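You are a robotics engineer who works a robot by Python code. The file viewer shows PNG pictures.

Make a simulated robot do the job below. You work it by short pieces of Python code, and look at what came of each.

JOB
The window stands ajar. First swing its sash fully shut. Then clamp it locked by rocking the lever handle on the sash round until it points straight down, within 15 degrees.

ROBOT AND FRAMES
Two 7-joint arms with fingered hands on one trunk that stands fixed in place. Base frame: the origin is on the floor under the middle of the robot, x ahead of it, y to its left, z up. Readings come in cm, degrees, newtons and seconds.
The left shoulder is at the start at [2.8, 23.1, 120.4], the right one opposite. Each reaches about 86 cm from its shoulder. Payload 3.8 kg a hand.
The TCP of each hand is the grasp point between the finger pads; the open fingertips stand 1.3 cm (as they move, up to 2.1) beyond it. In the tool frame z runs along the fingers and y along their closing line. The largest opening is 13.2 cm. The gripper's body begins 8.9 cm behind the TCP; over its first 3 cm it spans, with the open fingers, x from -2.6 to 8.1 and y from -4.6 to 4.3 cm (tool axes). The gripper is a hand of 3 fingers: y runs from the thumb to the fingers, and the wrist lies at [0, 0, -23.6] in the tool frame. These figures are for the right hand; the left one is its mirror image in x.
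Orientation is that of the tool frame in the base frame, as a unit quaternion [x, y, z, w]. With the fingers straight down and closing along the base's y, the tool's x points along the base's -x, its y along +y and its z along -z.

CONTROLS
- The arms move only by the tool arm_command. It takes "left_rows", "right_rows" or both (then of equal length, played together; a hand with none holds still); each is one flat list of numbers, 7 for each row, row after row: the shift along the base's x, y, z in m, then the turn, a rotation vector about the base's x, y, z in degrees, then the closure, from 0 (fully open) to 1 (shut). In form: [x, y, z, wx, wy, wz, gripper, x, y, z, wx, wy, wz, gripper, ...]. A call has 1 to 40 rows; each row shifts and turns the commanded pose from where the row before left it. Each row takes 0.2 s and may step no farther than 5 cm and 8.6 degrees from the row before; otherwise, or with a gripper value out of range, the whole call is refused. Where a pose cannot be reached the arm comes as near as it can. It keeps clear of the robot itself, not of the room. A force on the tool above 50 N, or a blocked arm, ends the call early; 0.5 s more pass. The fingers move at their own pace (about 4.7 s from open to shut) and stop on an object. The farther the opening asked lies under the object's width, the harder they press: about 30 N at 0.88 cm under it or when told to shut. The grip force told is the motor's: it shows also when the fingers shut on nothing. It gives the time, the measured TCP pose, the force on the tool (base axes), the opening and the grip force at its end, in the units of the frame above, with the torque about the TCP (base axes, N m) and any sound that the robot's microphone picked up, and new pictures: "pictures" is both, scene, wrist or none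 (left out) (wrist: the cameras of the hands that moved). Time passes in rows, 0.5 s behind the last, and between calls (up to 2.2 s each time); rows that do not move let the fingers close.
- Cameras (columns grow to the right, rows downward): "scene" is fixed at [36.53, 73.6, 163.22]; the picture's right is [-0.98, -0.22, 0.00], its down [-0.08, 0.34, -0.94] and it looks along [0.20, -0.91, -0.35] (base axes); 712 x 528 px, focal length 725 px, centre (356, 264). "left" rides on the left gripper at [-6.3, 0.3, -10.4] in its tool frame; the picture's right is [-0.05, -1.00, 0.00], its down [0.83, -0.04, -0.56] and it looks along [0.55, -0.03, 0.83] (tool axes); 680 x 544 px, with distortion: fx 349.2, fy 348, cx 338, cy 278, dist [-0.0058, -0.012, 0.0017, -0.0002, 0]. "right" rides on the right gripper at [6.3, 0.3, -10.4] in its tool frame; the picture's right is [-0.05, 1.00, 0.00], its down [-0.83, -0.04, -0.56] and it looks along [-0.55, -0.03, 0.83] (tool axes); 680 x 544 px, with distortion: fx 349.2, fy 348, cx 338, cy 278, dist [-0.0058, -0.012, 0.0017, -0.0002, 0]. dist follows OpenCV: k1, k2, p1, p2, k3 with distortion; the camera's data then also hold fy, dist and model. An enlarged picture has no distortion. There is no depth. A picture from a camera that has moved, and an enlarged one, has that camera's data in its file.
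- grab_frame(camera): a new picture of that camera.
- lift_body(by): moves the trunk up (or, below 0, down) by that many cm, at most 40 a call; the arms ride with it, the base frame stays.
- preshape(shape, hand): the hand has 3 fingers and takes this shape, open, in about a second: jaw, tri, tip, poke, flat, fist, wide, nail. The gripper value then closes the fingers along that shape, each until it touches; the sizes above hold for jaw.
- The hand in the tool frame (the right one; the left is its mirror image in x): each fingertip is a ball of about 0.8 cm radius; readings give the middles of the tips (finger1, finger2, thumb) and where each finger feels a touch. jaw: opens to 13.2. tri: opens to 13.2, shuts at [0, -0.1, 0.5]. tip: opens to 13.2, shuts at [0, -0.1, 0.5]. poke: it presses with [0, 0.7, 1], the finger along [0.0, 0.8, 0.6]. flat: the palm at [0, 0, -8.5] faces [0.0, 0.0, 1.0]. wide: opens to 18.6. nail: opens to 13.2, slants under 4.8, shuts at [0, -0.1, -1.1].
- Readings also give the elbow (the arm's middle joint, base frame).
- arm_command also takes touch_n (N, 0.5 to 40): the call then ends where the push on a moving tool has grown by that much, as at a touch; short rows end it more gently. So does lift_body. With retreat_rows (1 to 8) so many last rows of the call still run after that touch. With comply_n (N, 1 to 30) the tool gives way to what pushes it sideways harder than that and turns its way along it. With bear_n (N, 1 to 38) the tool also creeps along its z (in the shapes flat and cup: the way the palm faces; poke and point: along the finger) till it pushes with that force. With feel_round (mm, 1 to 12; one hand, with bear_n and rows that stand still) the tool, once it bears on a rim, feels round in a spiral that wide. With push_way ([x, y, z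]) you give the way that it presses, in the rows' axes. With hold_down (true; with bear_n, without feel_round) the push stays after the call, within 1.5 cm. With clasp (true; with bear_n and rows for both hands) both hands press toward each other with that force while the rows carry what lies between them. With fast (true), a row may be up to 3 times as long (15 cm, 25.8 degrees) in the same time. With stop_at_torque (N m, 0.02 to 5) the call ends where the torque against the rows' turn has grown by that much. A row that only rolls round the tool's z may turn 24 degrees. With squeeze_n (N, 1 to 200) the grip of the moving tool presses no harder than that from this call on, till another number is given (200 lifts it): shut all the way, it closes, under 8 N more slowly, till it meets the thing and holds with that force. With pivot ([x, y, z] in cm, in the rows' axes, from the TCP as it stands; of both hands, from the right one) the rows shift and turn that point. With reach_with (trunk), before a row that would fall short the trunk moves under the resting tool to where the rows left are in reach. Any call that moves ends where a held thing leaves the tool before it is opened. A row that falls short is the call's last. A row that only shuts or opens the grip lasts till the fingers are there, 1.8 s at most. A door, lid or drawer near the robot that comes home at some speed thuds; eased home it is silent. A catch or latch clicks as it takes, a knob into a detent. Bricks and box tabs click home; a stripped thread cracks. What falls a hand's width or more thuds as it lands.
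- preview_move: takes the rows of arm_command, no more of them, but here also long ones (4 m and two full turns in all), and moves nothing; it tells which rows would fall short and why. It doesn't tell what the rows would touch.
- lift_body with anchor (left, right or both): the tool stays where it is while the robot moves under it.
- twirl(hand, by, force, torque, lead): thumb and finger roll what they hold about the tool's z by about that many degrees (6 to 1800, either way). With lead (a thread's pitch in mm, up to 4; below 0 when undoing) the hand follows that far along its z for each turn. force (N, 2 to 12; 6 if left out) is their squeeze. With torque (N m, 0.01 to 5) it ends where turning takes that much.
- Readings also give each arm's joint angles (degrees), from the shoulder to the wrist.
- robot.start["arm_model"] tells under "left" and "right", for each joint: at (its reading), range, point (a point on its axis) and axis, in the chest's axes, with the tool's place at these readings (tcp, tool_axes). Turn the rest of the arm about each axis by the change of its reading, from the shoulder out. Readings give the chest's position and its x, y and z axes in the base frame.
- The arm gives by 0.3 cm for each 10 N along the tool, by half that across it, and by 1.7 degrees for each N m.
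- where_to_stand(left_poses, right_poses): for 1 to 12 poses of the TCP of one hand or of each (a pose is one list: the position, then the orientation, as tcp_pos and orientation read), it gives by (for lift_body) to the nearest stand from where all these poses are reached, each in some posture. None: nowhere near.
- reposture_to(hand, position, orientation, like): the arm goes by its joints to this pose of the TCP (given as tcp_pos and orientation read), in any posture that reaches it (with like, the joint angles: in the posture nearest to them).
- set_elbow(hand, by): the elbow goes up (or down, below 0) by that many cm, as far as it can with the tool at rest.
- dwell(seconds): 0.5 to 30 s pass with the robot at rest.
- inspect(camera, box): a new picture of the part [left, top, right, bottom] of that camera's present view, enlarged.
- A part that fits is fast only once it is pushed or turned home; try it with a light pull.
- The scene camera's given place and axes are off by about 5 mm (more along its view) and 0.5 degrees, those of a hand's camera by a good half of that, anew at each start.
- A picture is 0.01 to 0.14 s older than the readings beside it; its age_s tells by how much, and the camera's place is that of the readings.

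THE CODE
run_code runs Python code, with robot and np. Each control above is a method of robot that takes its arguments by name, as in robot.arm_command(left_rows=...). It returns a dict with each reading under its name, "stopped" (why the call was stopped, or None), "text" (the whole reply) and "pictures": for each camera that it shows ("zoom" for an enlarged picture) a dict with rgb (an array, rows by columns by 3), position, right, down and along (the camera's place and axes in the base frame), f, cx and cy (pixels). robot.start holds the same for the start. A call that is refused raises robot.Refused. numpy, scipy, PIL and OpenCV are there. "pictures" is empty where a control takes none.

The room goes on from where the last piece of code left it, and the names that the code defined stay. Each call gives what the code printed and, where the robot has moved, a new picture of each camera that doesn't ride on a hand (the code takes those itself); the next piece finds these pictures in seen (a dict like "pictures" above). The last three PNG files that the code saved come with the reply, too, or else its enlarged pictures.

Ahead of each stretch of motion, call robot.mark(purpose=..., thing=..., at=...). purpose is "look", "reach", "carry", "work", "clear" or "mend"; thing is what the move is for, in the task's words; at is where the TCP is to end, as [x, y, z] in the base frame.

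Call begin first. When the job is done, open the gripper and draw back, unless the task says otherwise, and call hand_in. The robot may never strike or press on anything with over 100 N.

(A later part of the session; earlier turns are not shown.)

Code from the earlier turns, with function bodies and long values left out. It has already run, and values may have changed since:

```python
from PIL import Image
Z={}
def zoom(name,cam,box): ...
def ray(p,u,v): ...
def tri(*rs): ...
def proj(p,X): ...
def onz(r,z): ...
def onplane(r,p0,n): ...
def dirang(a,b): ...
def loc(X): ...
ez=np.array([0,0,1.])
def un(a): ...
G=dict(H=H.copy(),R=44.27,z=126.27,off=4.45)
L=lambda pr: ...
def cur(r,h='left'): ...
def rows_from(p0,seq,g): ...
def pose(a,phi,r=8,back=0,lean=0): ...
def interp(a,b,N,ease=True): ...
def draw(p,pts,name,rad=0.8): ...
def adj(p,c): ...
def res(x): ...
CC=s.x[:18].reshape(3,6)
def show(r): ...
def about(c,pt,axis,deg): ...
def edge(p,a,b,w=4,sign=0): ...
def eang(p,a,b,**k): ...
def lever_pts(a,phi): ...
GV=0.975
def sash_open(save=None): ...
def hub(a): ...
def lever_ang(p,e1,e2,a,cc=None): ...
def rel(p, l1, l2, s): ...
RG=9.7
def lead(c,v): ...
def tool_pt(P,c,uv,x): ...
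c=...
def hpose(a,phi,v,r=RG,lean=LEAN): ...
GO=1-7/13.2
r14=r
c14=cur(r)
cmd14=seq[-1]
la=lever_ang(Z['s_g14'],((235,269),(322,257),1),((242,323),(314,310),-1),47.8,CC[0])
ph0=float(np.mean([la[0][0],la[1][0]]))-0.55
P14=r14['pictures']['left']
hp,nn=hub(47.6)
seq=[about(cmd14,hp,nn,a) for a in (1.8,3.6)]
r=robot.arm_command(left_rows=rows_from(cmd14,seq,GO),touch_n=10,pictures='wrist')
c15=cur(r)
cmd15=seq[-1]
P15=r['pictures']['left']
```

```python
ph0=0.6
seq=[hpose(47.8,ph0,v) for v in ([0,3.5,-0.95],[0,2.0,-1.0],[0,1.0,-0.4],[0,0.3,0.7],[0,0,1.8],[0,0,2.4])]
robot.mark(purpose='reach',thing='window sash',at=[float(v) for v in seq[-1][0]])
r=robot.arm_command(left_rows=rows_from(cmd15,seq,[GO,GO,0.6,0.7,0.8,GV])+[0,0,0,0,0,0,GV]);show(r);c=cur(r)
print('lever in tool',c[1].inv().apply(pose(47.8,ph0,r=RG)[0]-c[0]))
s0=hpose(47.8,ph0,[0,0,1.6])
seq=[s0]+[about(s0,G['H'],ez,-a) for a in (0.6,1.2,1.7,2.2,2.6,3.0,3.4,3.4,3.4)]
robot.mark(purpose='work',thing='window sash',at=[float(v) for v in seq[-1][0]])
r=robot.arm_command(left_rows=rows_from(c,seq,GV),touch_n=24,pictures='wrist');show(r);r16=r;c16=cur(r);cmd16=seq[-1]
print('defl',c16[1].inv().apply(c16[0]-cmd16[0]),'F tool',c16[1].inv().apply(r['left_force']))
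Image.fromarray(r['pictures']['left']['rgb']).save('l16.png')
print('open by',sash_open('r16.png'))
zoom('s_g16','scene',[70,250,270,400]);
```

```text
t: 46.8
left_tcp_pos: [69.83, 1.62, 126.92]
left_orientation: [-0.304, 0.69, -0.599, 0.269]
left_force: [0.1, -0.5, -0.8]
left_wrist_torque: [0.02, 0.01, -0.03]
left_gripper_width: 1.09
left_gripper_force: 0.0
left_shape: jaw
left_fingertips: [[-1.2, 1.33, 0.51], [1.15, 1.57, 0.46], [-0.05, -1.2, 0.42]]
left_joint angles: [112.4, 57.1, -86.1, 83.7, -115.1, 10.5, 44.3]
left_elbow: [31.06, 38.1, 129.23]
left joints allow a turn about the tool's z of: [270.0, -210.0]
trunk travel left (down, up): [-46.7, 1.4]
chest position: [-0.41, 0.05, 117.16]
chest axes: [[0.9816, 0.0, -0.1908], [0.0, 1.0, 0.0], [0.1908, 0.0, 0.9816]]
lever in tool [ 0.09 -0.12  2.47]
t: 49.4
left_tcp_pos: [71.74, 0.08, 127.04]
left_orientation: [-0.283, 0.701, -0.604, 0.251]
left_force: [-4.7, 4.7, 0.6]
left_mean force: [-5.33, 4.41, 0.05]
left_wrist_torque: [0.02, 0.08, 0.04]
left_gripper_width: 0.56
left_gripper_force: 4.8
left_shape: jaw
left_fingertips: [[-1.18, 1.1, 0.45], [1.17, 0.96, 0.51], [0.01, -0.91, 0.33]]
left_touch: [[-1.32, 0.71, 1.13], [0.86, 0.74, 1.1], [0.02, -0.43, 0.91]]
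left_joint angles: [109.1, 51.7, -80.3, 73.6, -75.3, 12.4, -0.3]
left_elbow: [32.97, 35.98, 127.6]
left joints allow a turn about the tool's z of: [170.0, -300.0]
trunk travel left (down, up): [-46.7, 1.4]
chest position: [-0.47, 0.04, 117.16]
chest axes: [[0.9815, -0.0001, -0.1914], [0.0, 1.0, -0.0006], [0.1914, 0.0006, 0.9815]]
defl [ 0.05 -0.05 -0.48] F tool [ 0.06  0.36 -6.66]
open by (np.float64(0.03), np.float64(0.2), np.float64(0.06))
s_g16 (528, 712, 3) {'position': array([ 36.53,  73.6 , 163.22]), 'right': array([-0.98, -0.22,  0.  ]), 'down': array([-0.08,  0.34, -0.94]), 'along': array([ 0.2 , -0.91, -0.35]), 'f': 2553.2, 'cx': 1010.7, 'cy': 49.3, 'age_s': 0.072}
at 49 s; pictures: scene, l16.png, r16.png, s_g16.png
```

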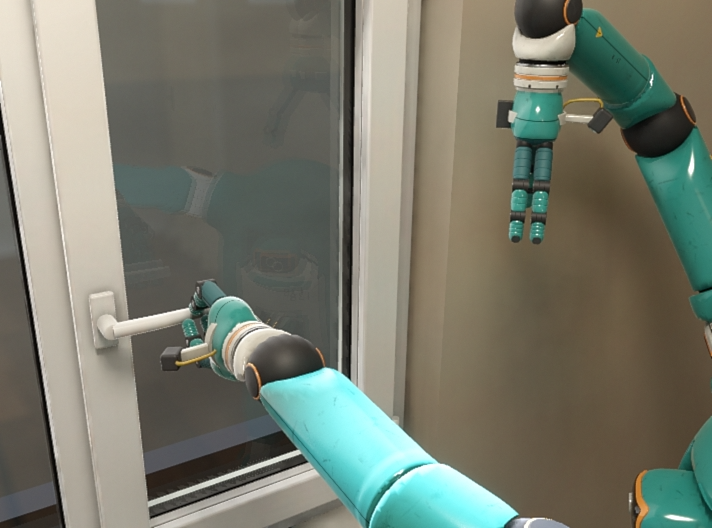

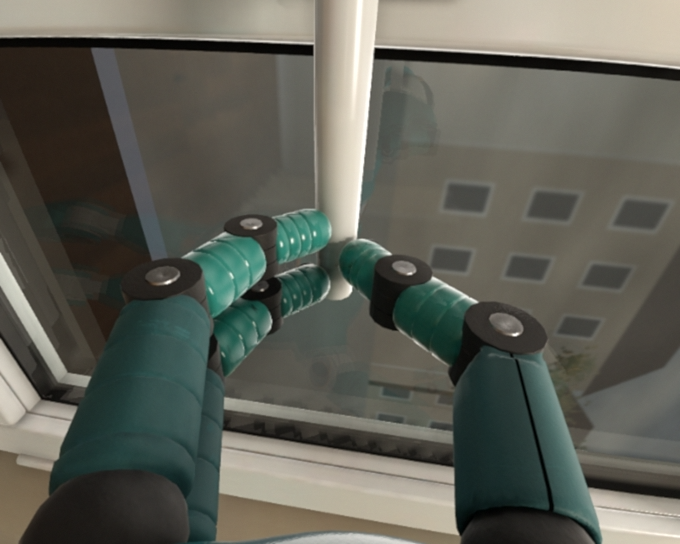

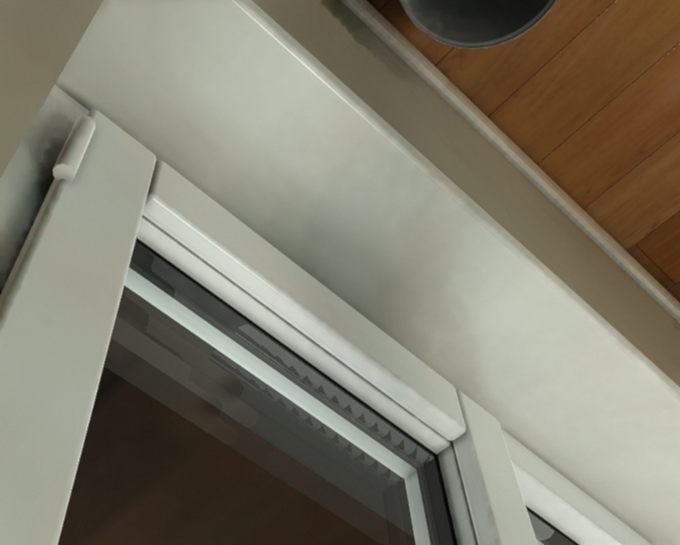

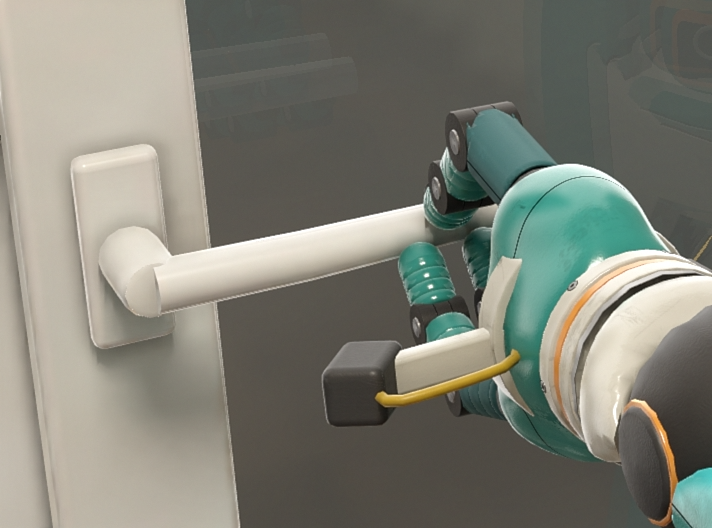

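```python
AC=45.4;RT=10.2;GT=1-10.5/13.2
print('lever in tool',c16[1].inv().apply(pose(AC,ph0,r=RG)[0]-c16[0]))
t17=hpose(AC,ph0,[0,-3.3,-0.8],r=RT)
def turn_path(ph,l,dz=0):
    lean=8+10*np.clip((ph-30)/55,0,1)
    p,R=hpose(AC,ph,[0,-4.2,-0.8],r=RT,lean=lean);uu,nn=un(AC);t=np.sin(np.radians(ph))*uu-np.cos(np.radians(ph))*ez
    return p+l*t-dz*nn,R
print(robot.preview_move(left_rows=rows_from(cmd16,[t17]+[turn_path(ph,2.2,0.3) for ph in (0,15,30,45,60,75,90,96)],GT))['text'])
rel0=lead(cmd16,[0,0,-0.35])
seq=[rel0,rel0]+interp(rel0,t17,16)
robot.mark(purpose='reach',thing='lever handle',at=[float(v) for v in t17[0]])
r=robot.arm_command(left_rows=rows_from(cmd16,seq,GT),pictures='wrist');show(r);r17=r;c17=cur(r)
print('lever in tool',c17[1].inv().apply(pose(AC,ph0,r=RT)[0]-c17[0]))
Image.fromarray(r['pictures']['left']['rgb']).save('l17.png')
print('open by',sash_open())
zoom('s_g17','scene',[70,270,270,420]);
```

```text
lever in tool [0.02 0.13 1.49]
every row is in reach
left fingertips at the last pose, as now bent (base frame): [[85.5, 12.1, 118.7], [85.6, 12.2, 116.3], [84.5, 10.5, 117.3]]
t: 53.8
left_tcp_pos: [72.62, -1.55, 123.43]
left_orientation: [-0.286, 0.699, -0.604, 0.255]
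left_force: [0.3, -0.1, -0.1]
left_wrist_torque: [-0.02, -0.03, -0.01]
left_gripper_width: 10.44
left_gripper_force: 0.0
left_shape: jaw
left_fingertips: [[-1.22, 5.99, 0.49], [1.19, 6.05, 0.61], [-0.02, -6.2, 0.47]]
left_joint angles: [110.6, 49.0, -88.9, 73.1, -80.4, 4.7, 8.0]
left_elbow: [32.98, 34.16, 127.57]
left joints allow a turn about the tool's z of: [180.0, -360.0]
trunk travel left (down, up): [-46.7, 1.4]
chest position: [-0.35, 0.0, 117.22]
chest axes: [[0.9814, 0.0, -0.1919], [0.0, 1.0, 0.0], [0.1919, 0.0, 0.9814]]
lever in tool [-0.04 -3.19 -0.77]
open by (np.float64(0.02), np.float64(0.3), np.float64(0.05))
s_g17 (528, 712, 3) {'position': array([ 36.53,  73.6 , 163.22]), 'right': array([-0.98, -0.22,  0.  ]), 'down': array([-0.08,  0.34, -0.94]), 'along': array([ 0.2 , -0.91, -0.35]), 'f': 2553.2, 'cx': 1010.7, 'cy': -21.1, 'age_s': 0.101}
at 54 s; pictures: scene, l17.png, s_g17.png
```

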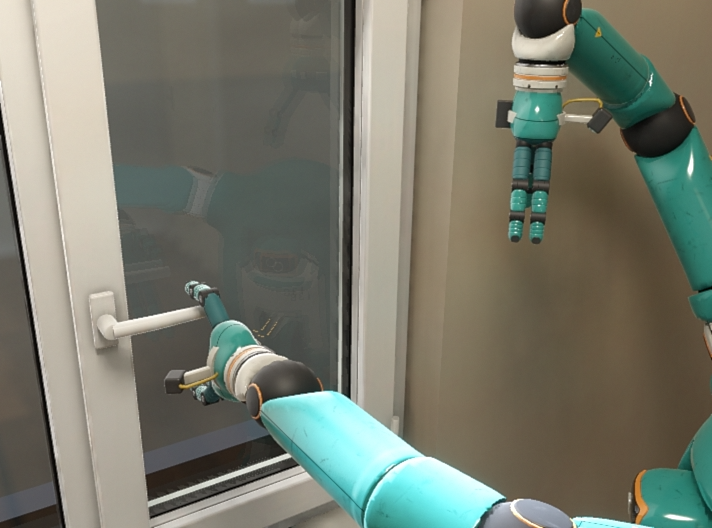

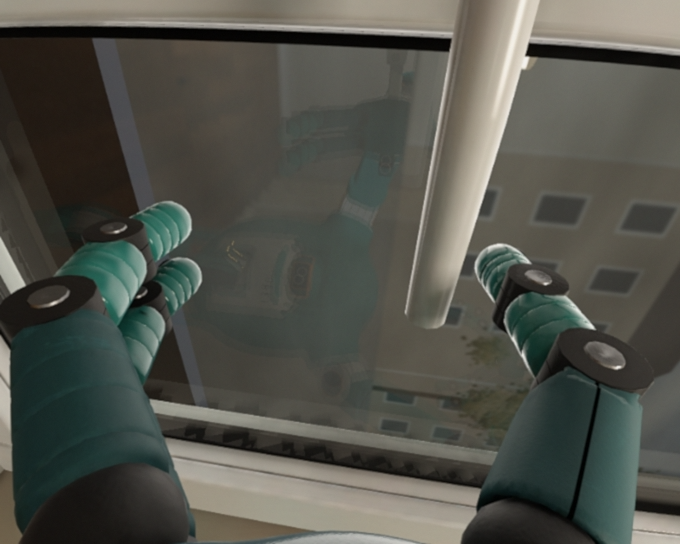

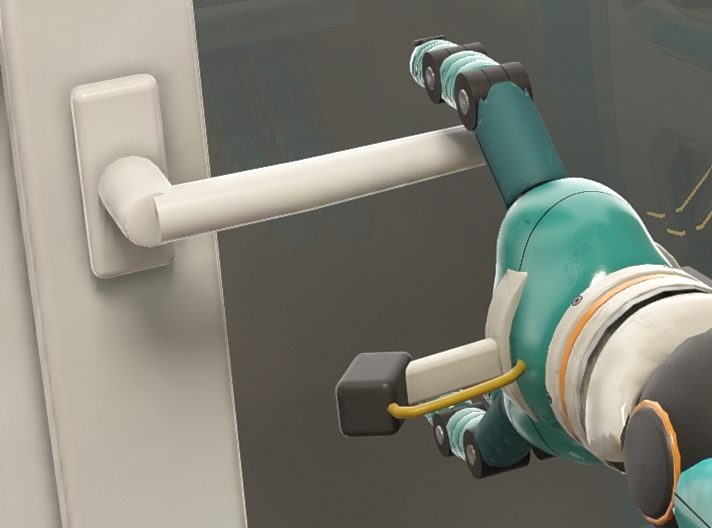

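```python
seq=[turn_path(ph,l,dz) for ph,l,dz in [(0.6,-0.4,0),(0.6,0.2,0),(0.6,0.8,0.1),(0.6,1.4,0.2),(1,2.0,0.3)]+[(ph,2.2,0.3) for ph in np.linspace(1,45,13)[1:]]]
robot.mark(purpose='work',thing='lever handle',at=[float(v) for v in turn_path(90,0.8)[0]])
r=robot.arm_command(left_rows=rows_from(c17,seq,GT),touch_n=40,pictures='wrist');show(r);r18=r;c18=cur(r);cmd18=seq[-1]
print('defl',c18[1].inv().apply(c18[0]-cmd18[0]),'F tool',c18[1].inv().apply(r['left_force']),'Fn',np.array(r['left_force'])@un(AC)[1])
P18=r['pictures']['left'];Image.fromarray(P18['rgb']).save('l18.png')
print([(ph,proj(P18,pose(AC,ph,r=12)[0])) for ph in (35,40,45)])
print('open by',sash_open())
zoom('s_g18','scene',[50,270,250,420]);
```

```text
t: 59.3
left_tcp_pos: [76.81, 2.71, 116.83]
left_orientation: [-0.04, 0.739, -0.443, 0.506]
left_force: [-18.4, -9.5, 18.4]
left_wrist_torque: [-0.14, -0.21, -0.29]
left_gripper_width: 10.68
left_gripper_force: 0.0
left_shape: jaw
left_fingertips: [[-1.22, 5.99, 0.49], [1.19, 6.05, 0.61], [0.05, -6.36, 0.32]]
left_touch: [-, -, [0.07, -5.8, -0.8]]
left_joint angles: [117.9, 41.8, -121.8, 66.0, -69.3, -19.5, -28.2]
left_elbow: [33.84, 30.36, 129.35]
left joints allow a turn about the tool's z of: [160.0, -360.0]
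trunk travel left (down, up): [-46.7, 1.4]
chest position: [-0.85, -0.16, 117.1]
chest axes: [[0.9824, 0.0002, -0.1867], [0.0, 1.0, 0.0013], [0.1867, -0.0013, 0.9824]]
defl [-0.18 -2.39 -0.35] F tool [  0.63 -25.69 -10.33] Fn 6.430825242780291
[(35, array([505.2, 329.7])), (40, array([474.01, 328.79])), (45, array([443.92, 325.95]))]
open by (np.float64(0.01), np.float64(-0.2), np.float64(0.05))
s_g18 (528, 712, 3) {'position': array([ 36.53,  73.6 , 163.22]), 'right': array([-0.98, -0.22,  0.  ]), 'down': array([-0.08,  0.34, -0.94]), 'along': array([ 0.2 , -0.91, -0.35]), 'f': 2553.2, 'cx': 1081.1, 'cy': -21.1, 'age_s': 0.088}
at 59 s; pictures: scene, l18.png, s_g18.png
```

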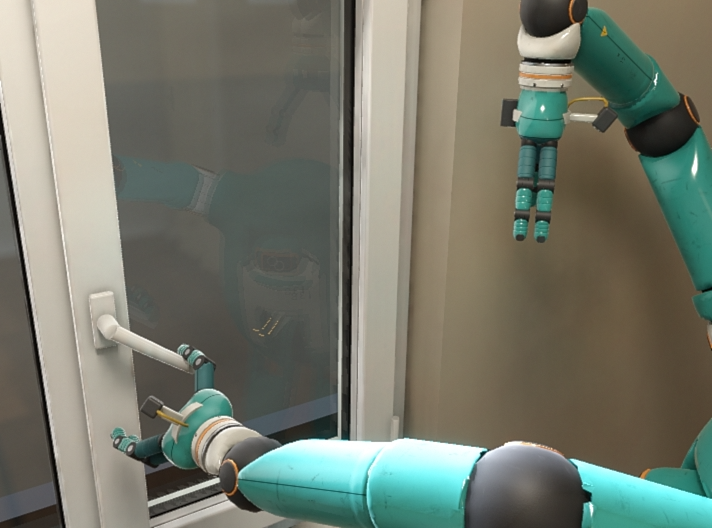

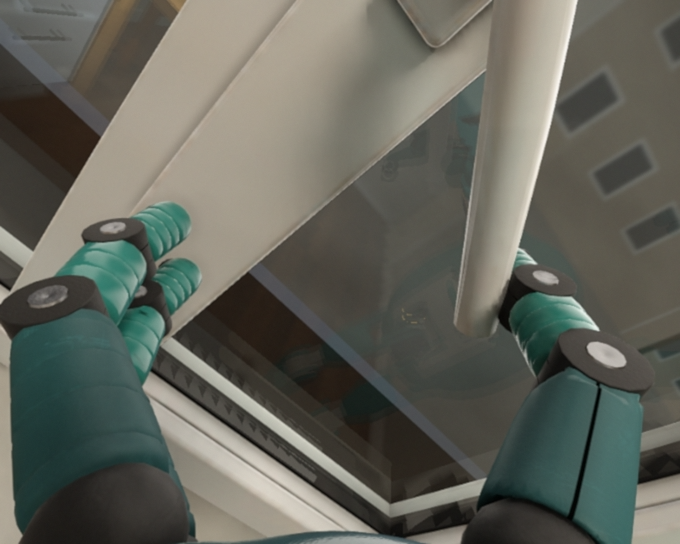

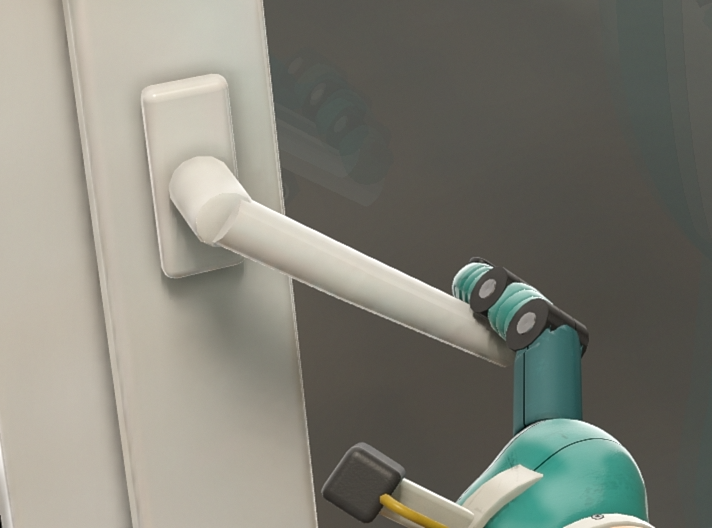

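```python
seq=[turn_path(ph,2.2,0.2) for ph in list(np.linspace(45,88,13)[1:])+[90.5,92]]
rows=rows_from(cmd18,seq,GT)
pv=robot.preview_move(left_rows=rows);print(pv['text'])
assert 'every row' in pv['text']
r=robot.arm_command(left_rows=rows,pictures='wrist');show(r);r19=r;c19=cur(r);cmd19=seq[-1]
print('defl',c19[1].inv().apply(c19[0]-cmd19[0]),'F tool',c19[1].inv().apply(r['left_force']),'Fn',np.array(r['left_force'])@un(AC)[1])
P19=r['pictures']['left'];Image.fromarray(P19['rgb']).save('l19.png')
print([(ph,proj(P19,pose(AC,ph,r=12)[0])) for ph in (80,85,90)])
print('open by',sash_open())
zoom('s_g19','scene',[20,270,220,420]);
```

```text
every row is in reach
left fingertips at the last pose, as now bent (base frame): [[87.2, 16.1, 118.2], [87.4, 16.2, 115.8], [81.6, 5.1, 116.6]]
t: 62.5
left_tcp_pos: [83.02, 9.44, 116.93]
left_orientation: [0.187, 0.677, -0.162, 0.693]
left_force: [-24.6, -15.9, -2.3]
left_wrist_torque: [0.08, -0.01, -0.47]
left_gripper_width: 10.63
left_gripper_force: 0.0
left_shape: jaw
left_fingertips: [[-1.22, 5.99, 0.49], [1.19, 6.05, 0.61], [0.0, -6.15, 0.33]]
left_touch: [-, -, [0.03, -5.77, -1.11]]
left_joint angles: [110.7, 37.8, -121.4, 49.4, -67.3, -22.5, -74.0]
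left_elbow: [35.05, 29.21, 125.0]
left joints allow a turn about the tool's z of: [110.0, -360.0]
trunk travel left (down, up): [-46.7, 1.4]
chest position: [-0.84, -0.15, 117.12]
chest axes: [[0.9825, 0.0004, -0.1861], [0.0, 1.0, 0.0019], [0.1861, -0.0019, 0.9825]]
defl [-0.18 -1.89 -0.19] F tool [  1.09 -25.8  -14.02] Fn 6.351607188755431
[(80, array([535.12, 343.43])), (85, array([501.51, 340.33])), (90, array([469.74, 335.41]))]
open by (np.float64(0.03), np.float64(0.5), np.float64(0.05))
s_g19 (528, 712, 3) {'position': array([ 36.53,  73.6 , 163.22]), 'right': array([-0.98, -0.22,  0.  ]), 'down': array([-0.08,  0.34, -0.94]), 'along': array([ 0.2 , -0.91, -0.35]), 'f': 2553.2, 'cx': 1186.7, 'cy': -21.1, 'age_s': 0.053}
at 63 s; pictures: scene, l19.png, s_g19.png
```

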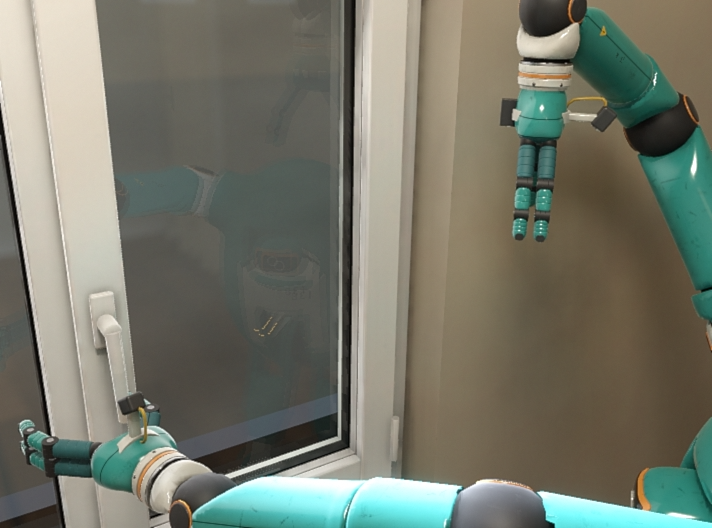

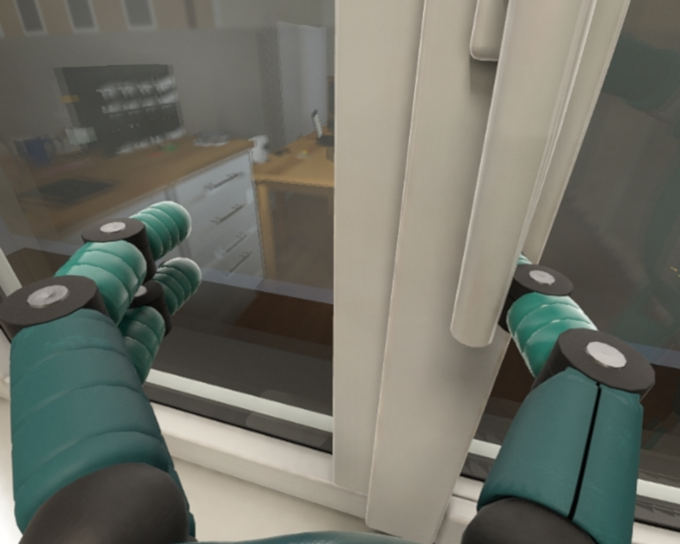

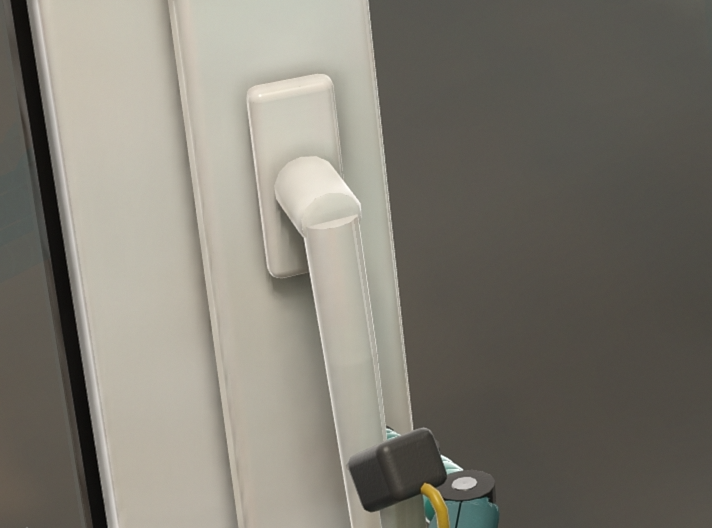

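```python
uu,nn=un(AC);zt=cmd19[1].as_matrix()[:,2]
offs=[(1.0,0.1),(2.2,0.2),(3.2,0.8),(3.7,2.5),(3.9,5.2),(4,8.5),(4,11.8),(4,14.5),(4,16.2),(4,17)]
seq=[(cmd19[0]-a*uu-b*zt,cmd19[1]) for a,b in offs]
robot.mark(purpose='clear',thing='lever handle',at=[float(v) for v in seq[-1][0]])
r=robot.arm_command(left_rows=rows_from(cmd19,seq,[GT,GT]+[0.0]*8),pictures='wrist');show(r);r20=r
P20=r['pictures']['left'];Image.fromarray(P20['rgb']).save('l20.png')
print('open by',sash_open())
p=zoom('s_g20','scene',[20,270,220,420]);print(lever_ang(p,((313,300),(335,440),0),((368,290),(383,410),0),AC,CC[0]))
```

```text
t: 65.1
left_tcp_pos: [66.13, 15.89, 116.83]
left_orientation: [0.174, 0.681, -0.153, 0.695]
left_force: [-0.8, 0.7, -0.4]
left_wrist_torque: [-0.03, 0.03, 0.01]
left_gripper_width: 13.21
left_gripper_force: 0.1
left_shape: jaw
left_fingertips: [[-1.26, 7.33, 0.5], [1.19, 7.47, 0.61], [0.04, -7.51, 0.54]]
left_joint angles: [121.4, 70.0, -123.7, 107.8, -35.7, -39.2, -121.1]
left_elbow: [25.9, 43.65, 131.64]
left joints allow a turn about the tool's z of: [70.0, -360.0]
trunk travel left (down, up): [-46.7, 1.4]
chest position: [-0.46, 0.03, 117.13]
chest axes: [[0.981, 0.0, -0.1941], [0.0, 1.0, -0.0001], [0.1941, 0.0001, 0.981]]
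open by (np.float64(0.22), np.float64(0.6), np.float64(0.05))
s_g20 (528, 712, 3) {'position': array([ 36.53,  73.6 , 163.22]), 'right': array([-0.98, -0.22,  0.  ]), 'down': array([-0.08,  0.34, -0.94]), 'along': array([ 0.2 , -0.91, -0.35]), 'f': 2553.2, 'cx': 1186.7, 'cy': -21.1, 'age_s': 0.048}
[(88.04, 0.08), (89.54, 0.24)]
at 65 s; pictures: scene, l20.png, s_g20.png
```

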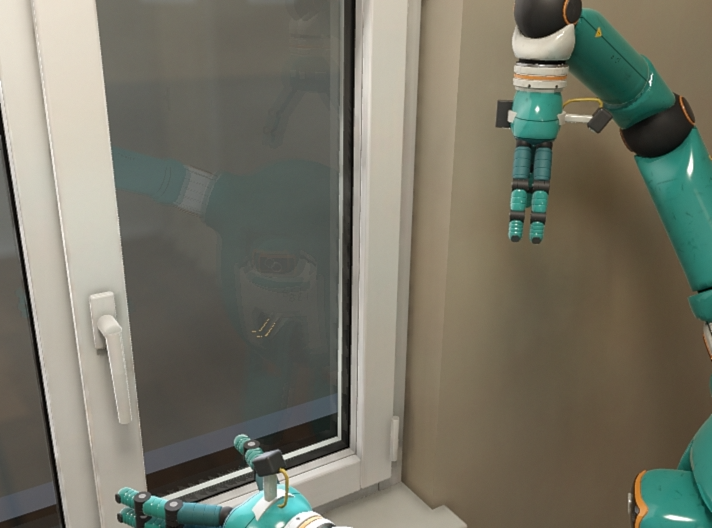

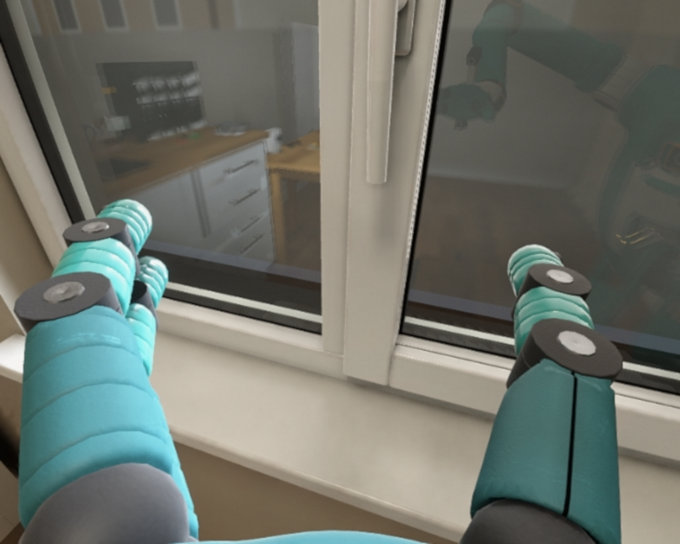

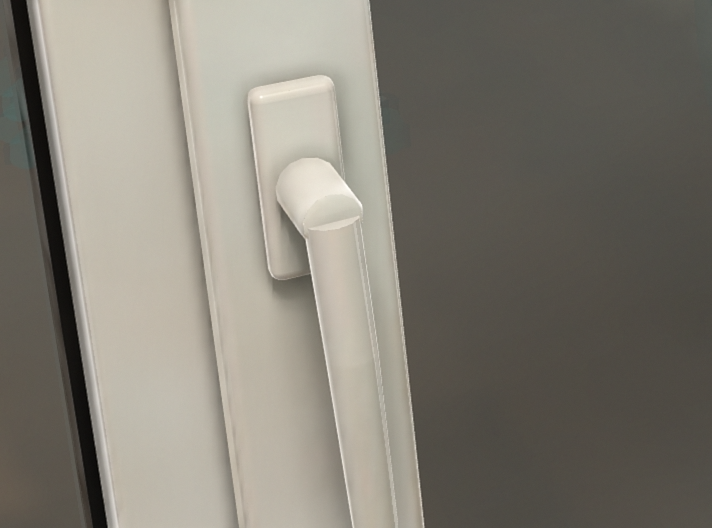

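Request:
hand_in()

```text
Handed in.
```

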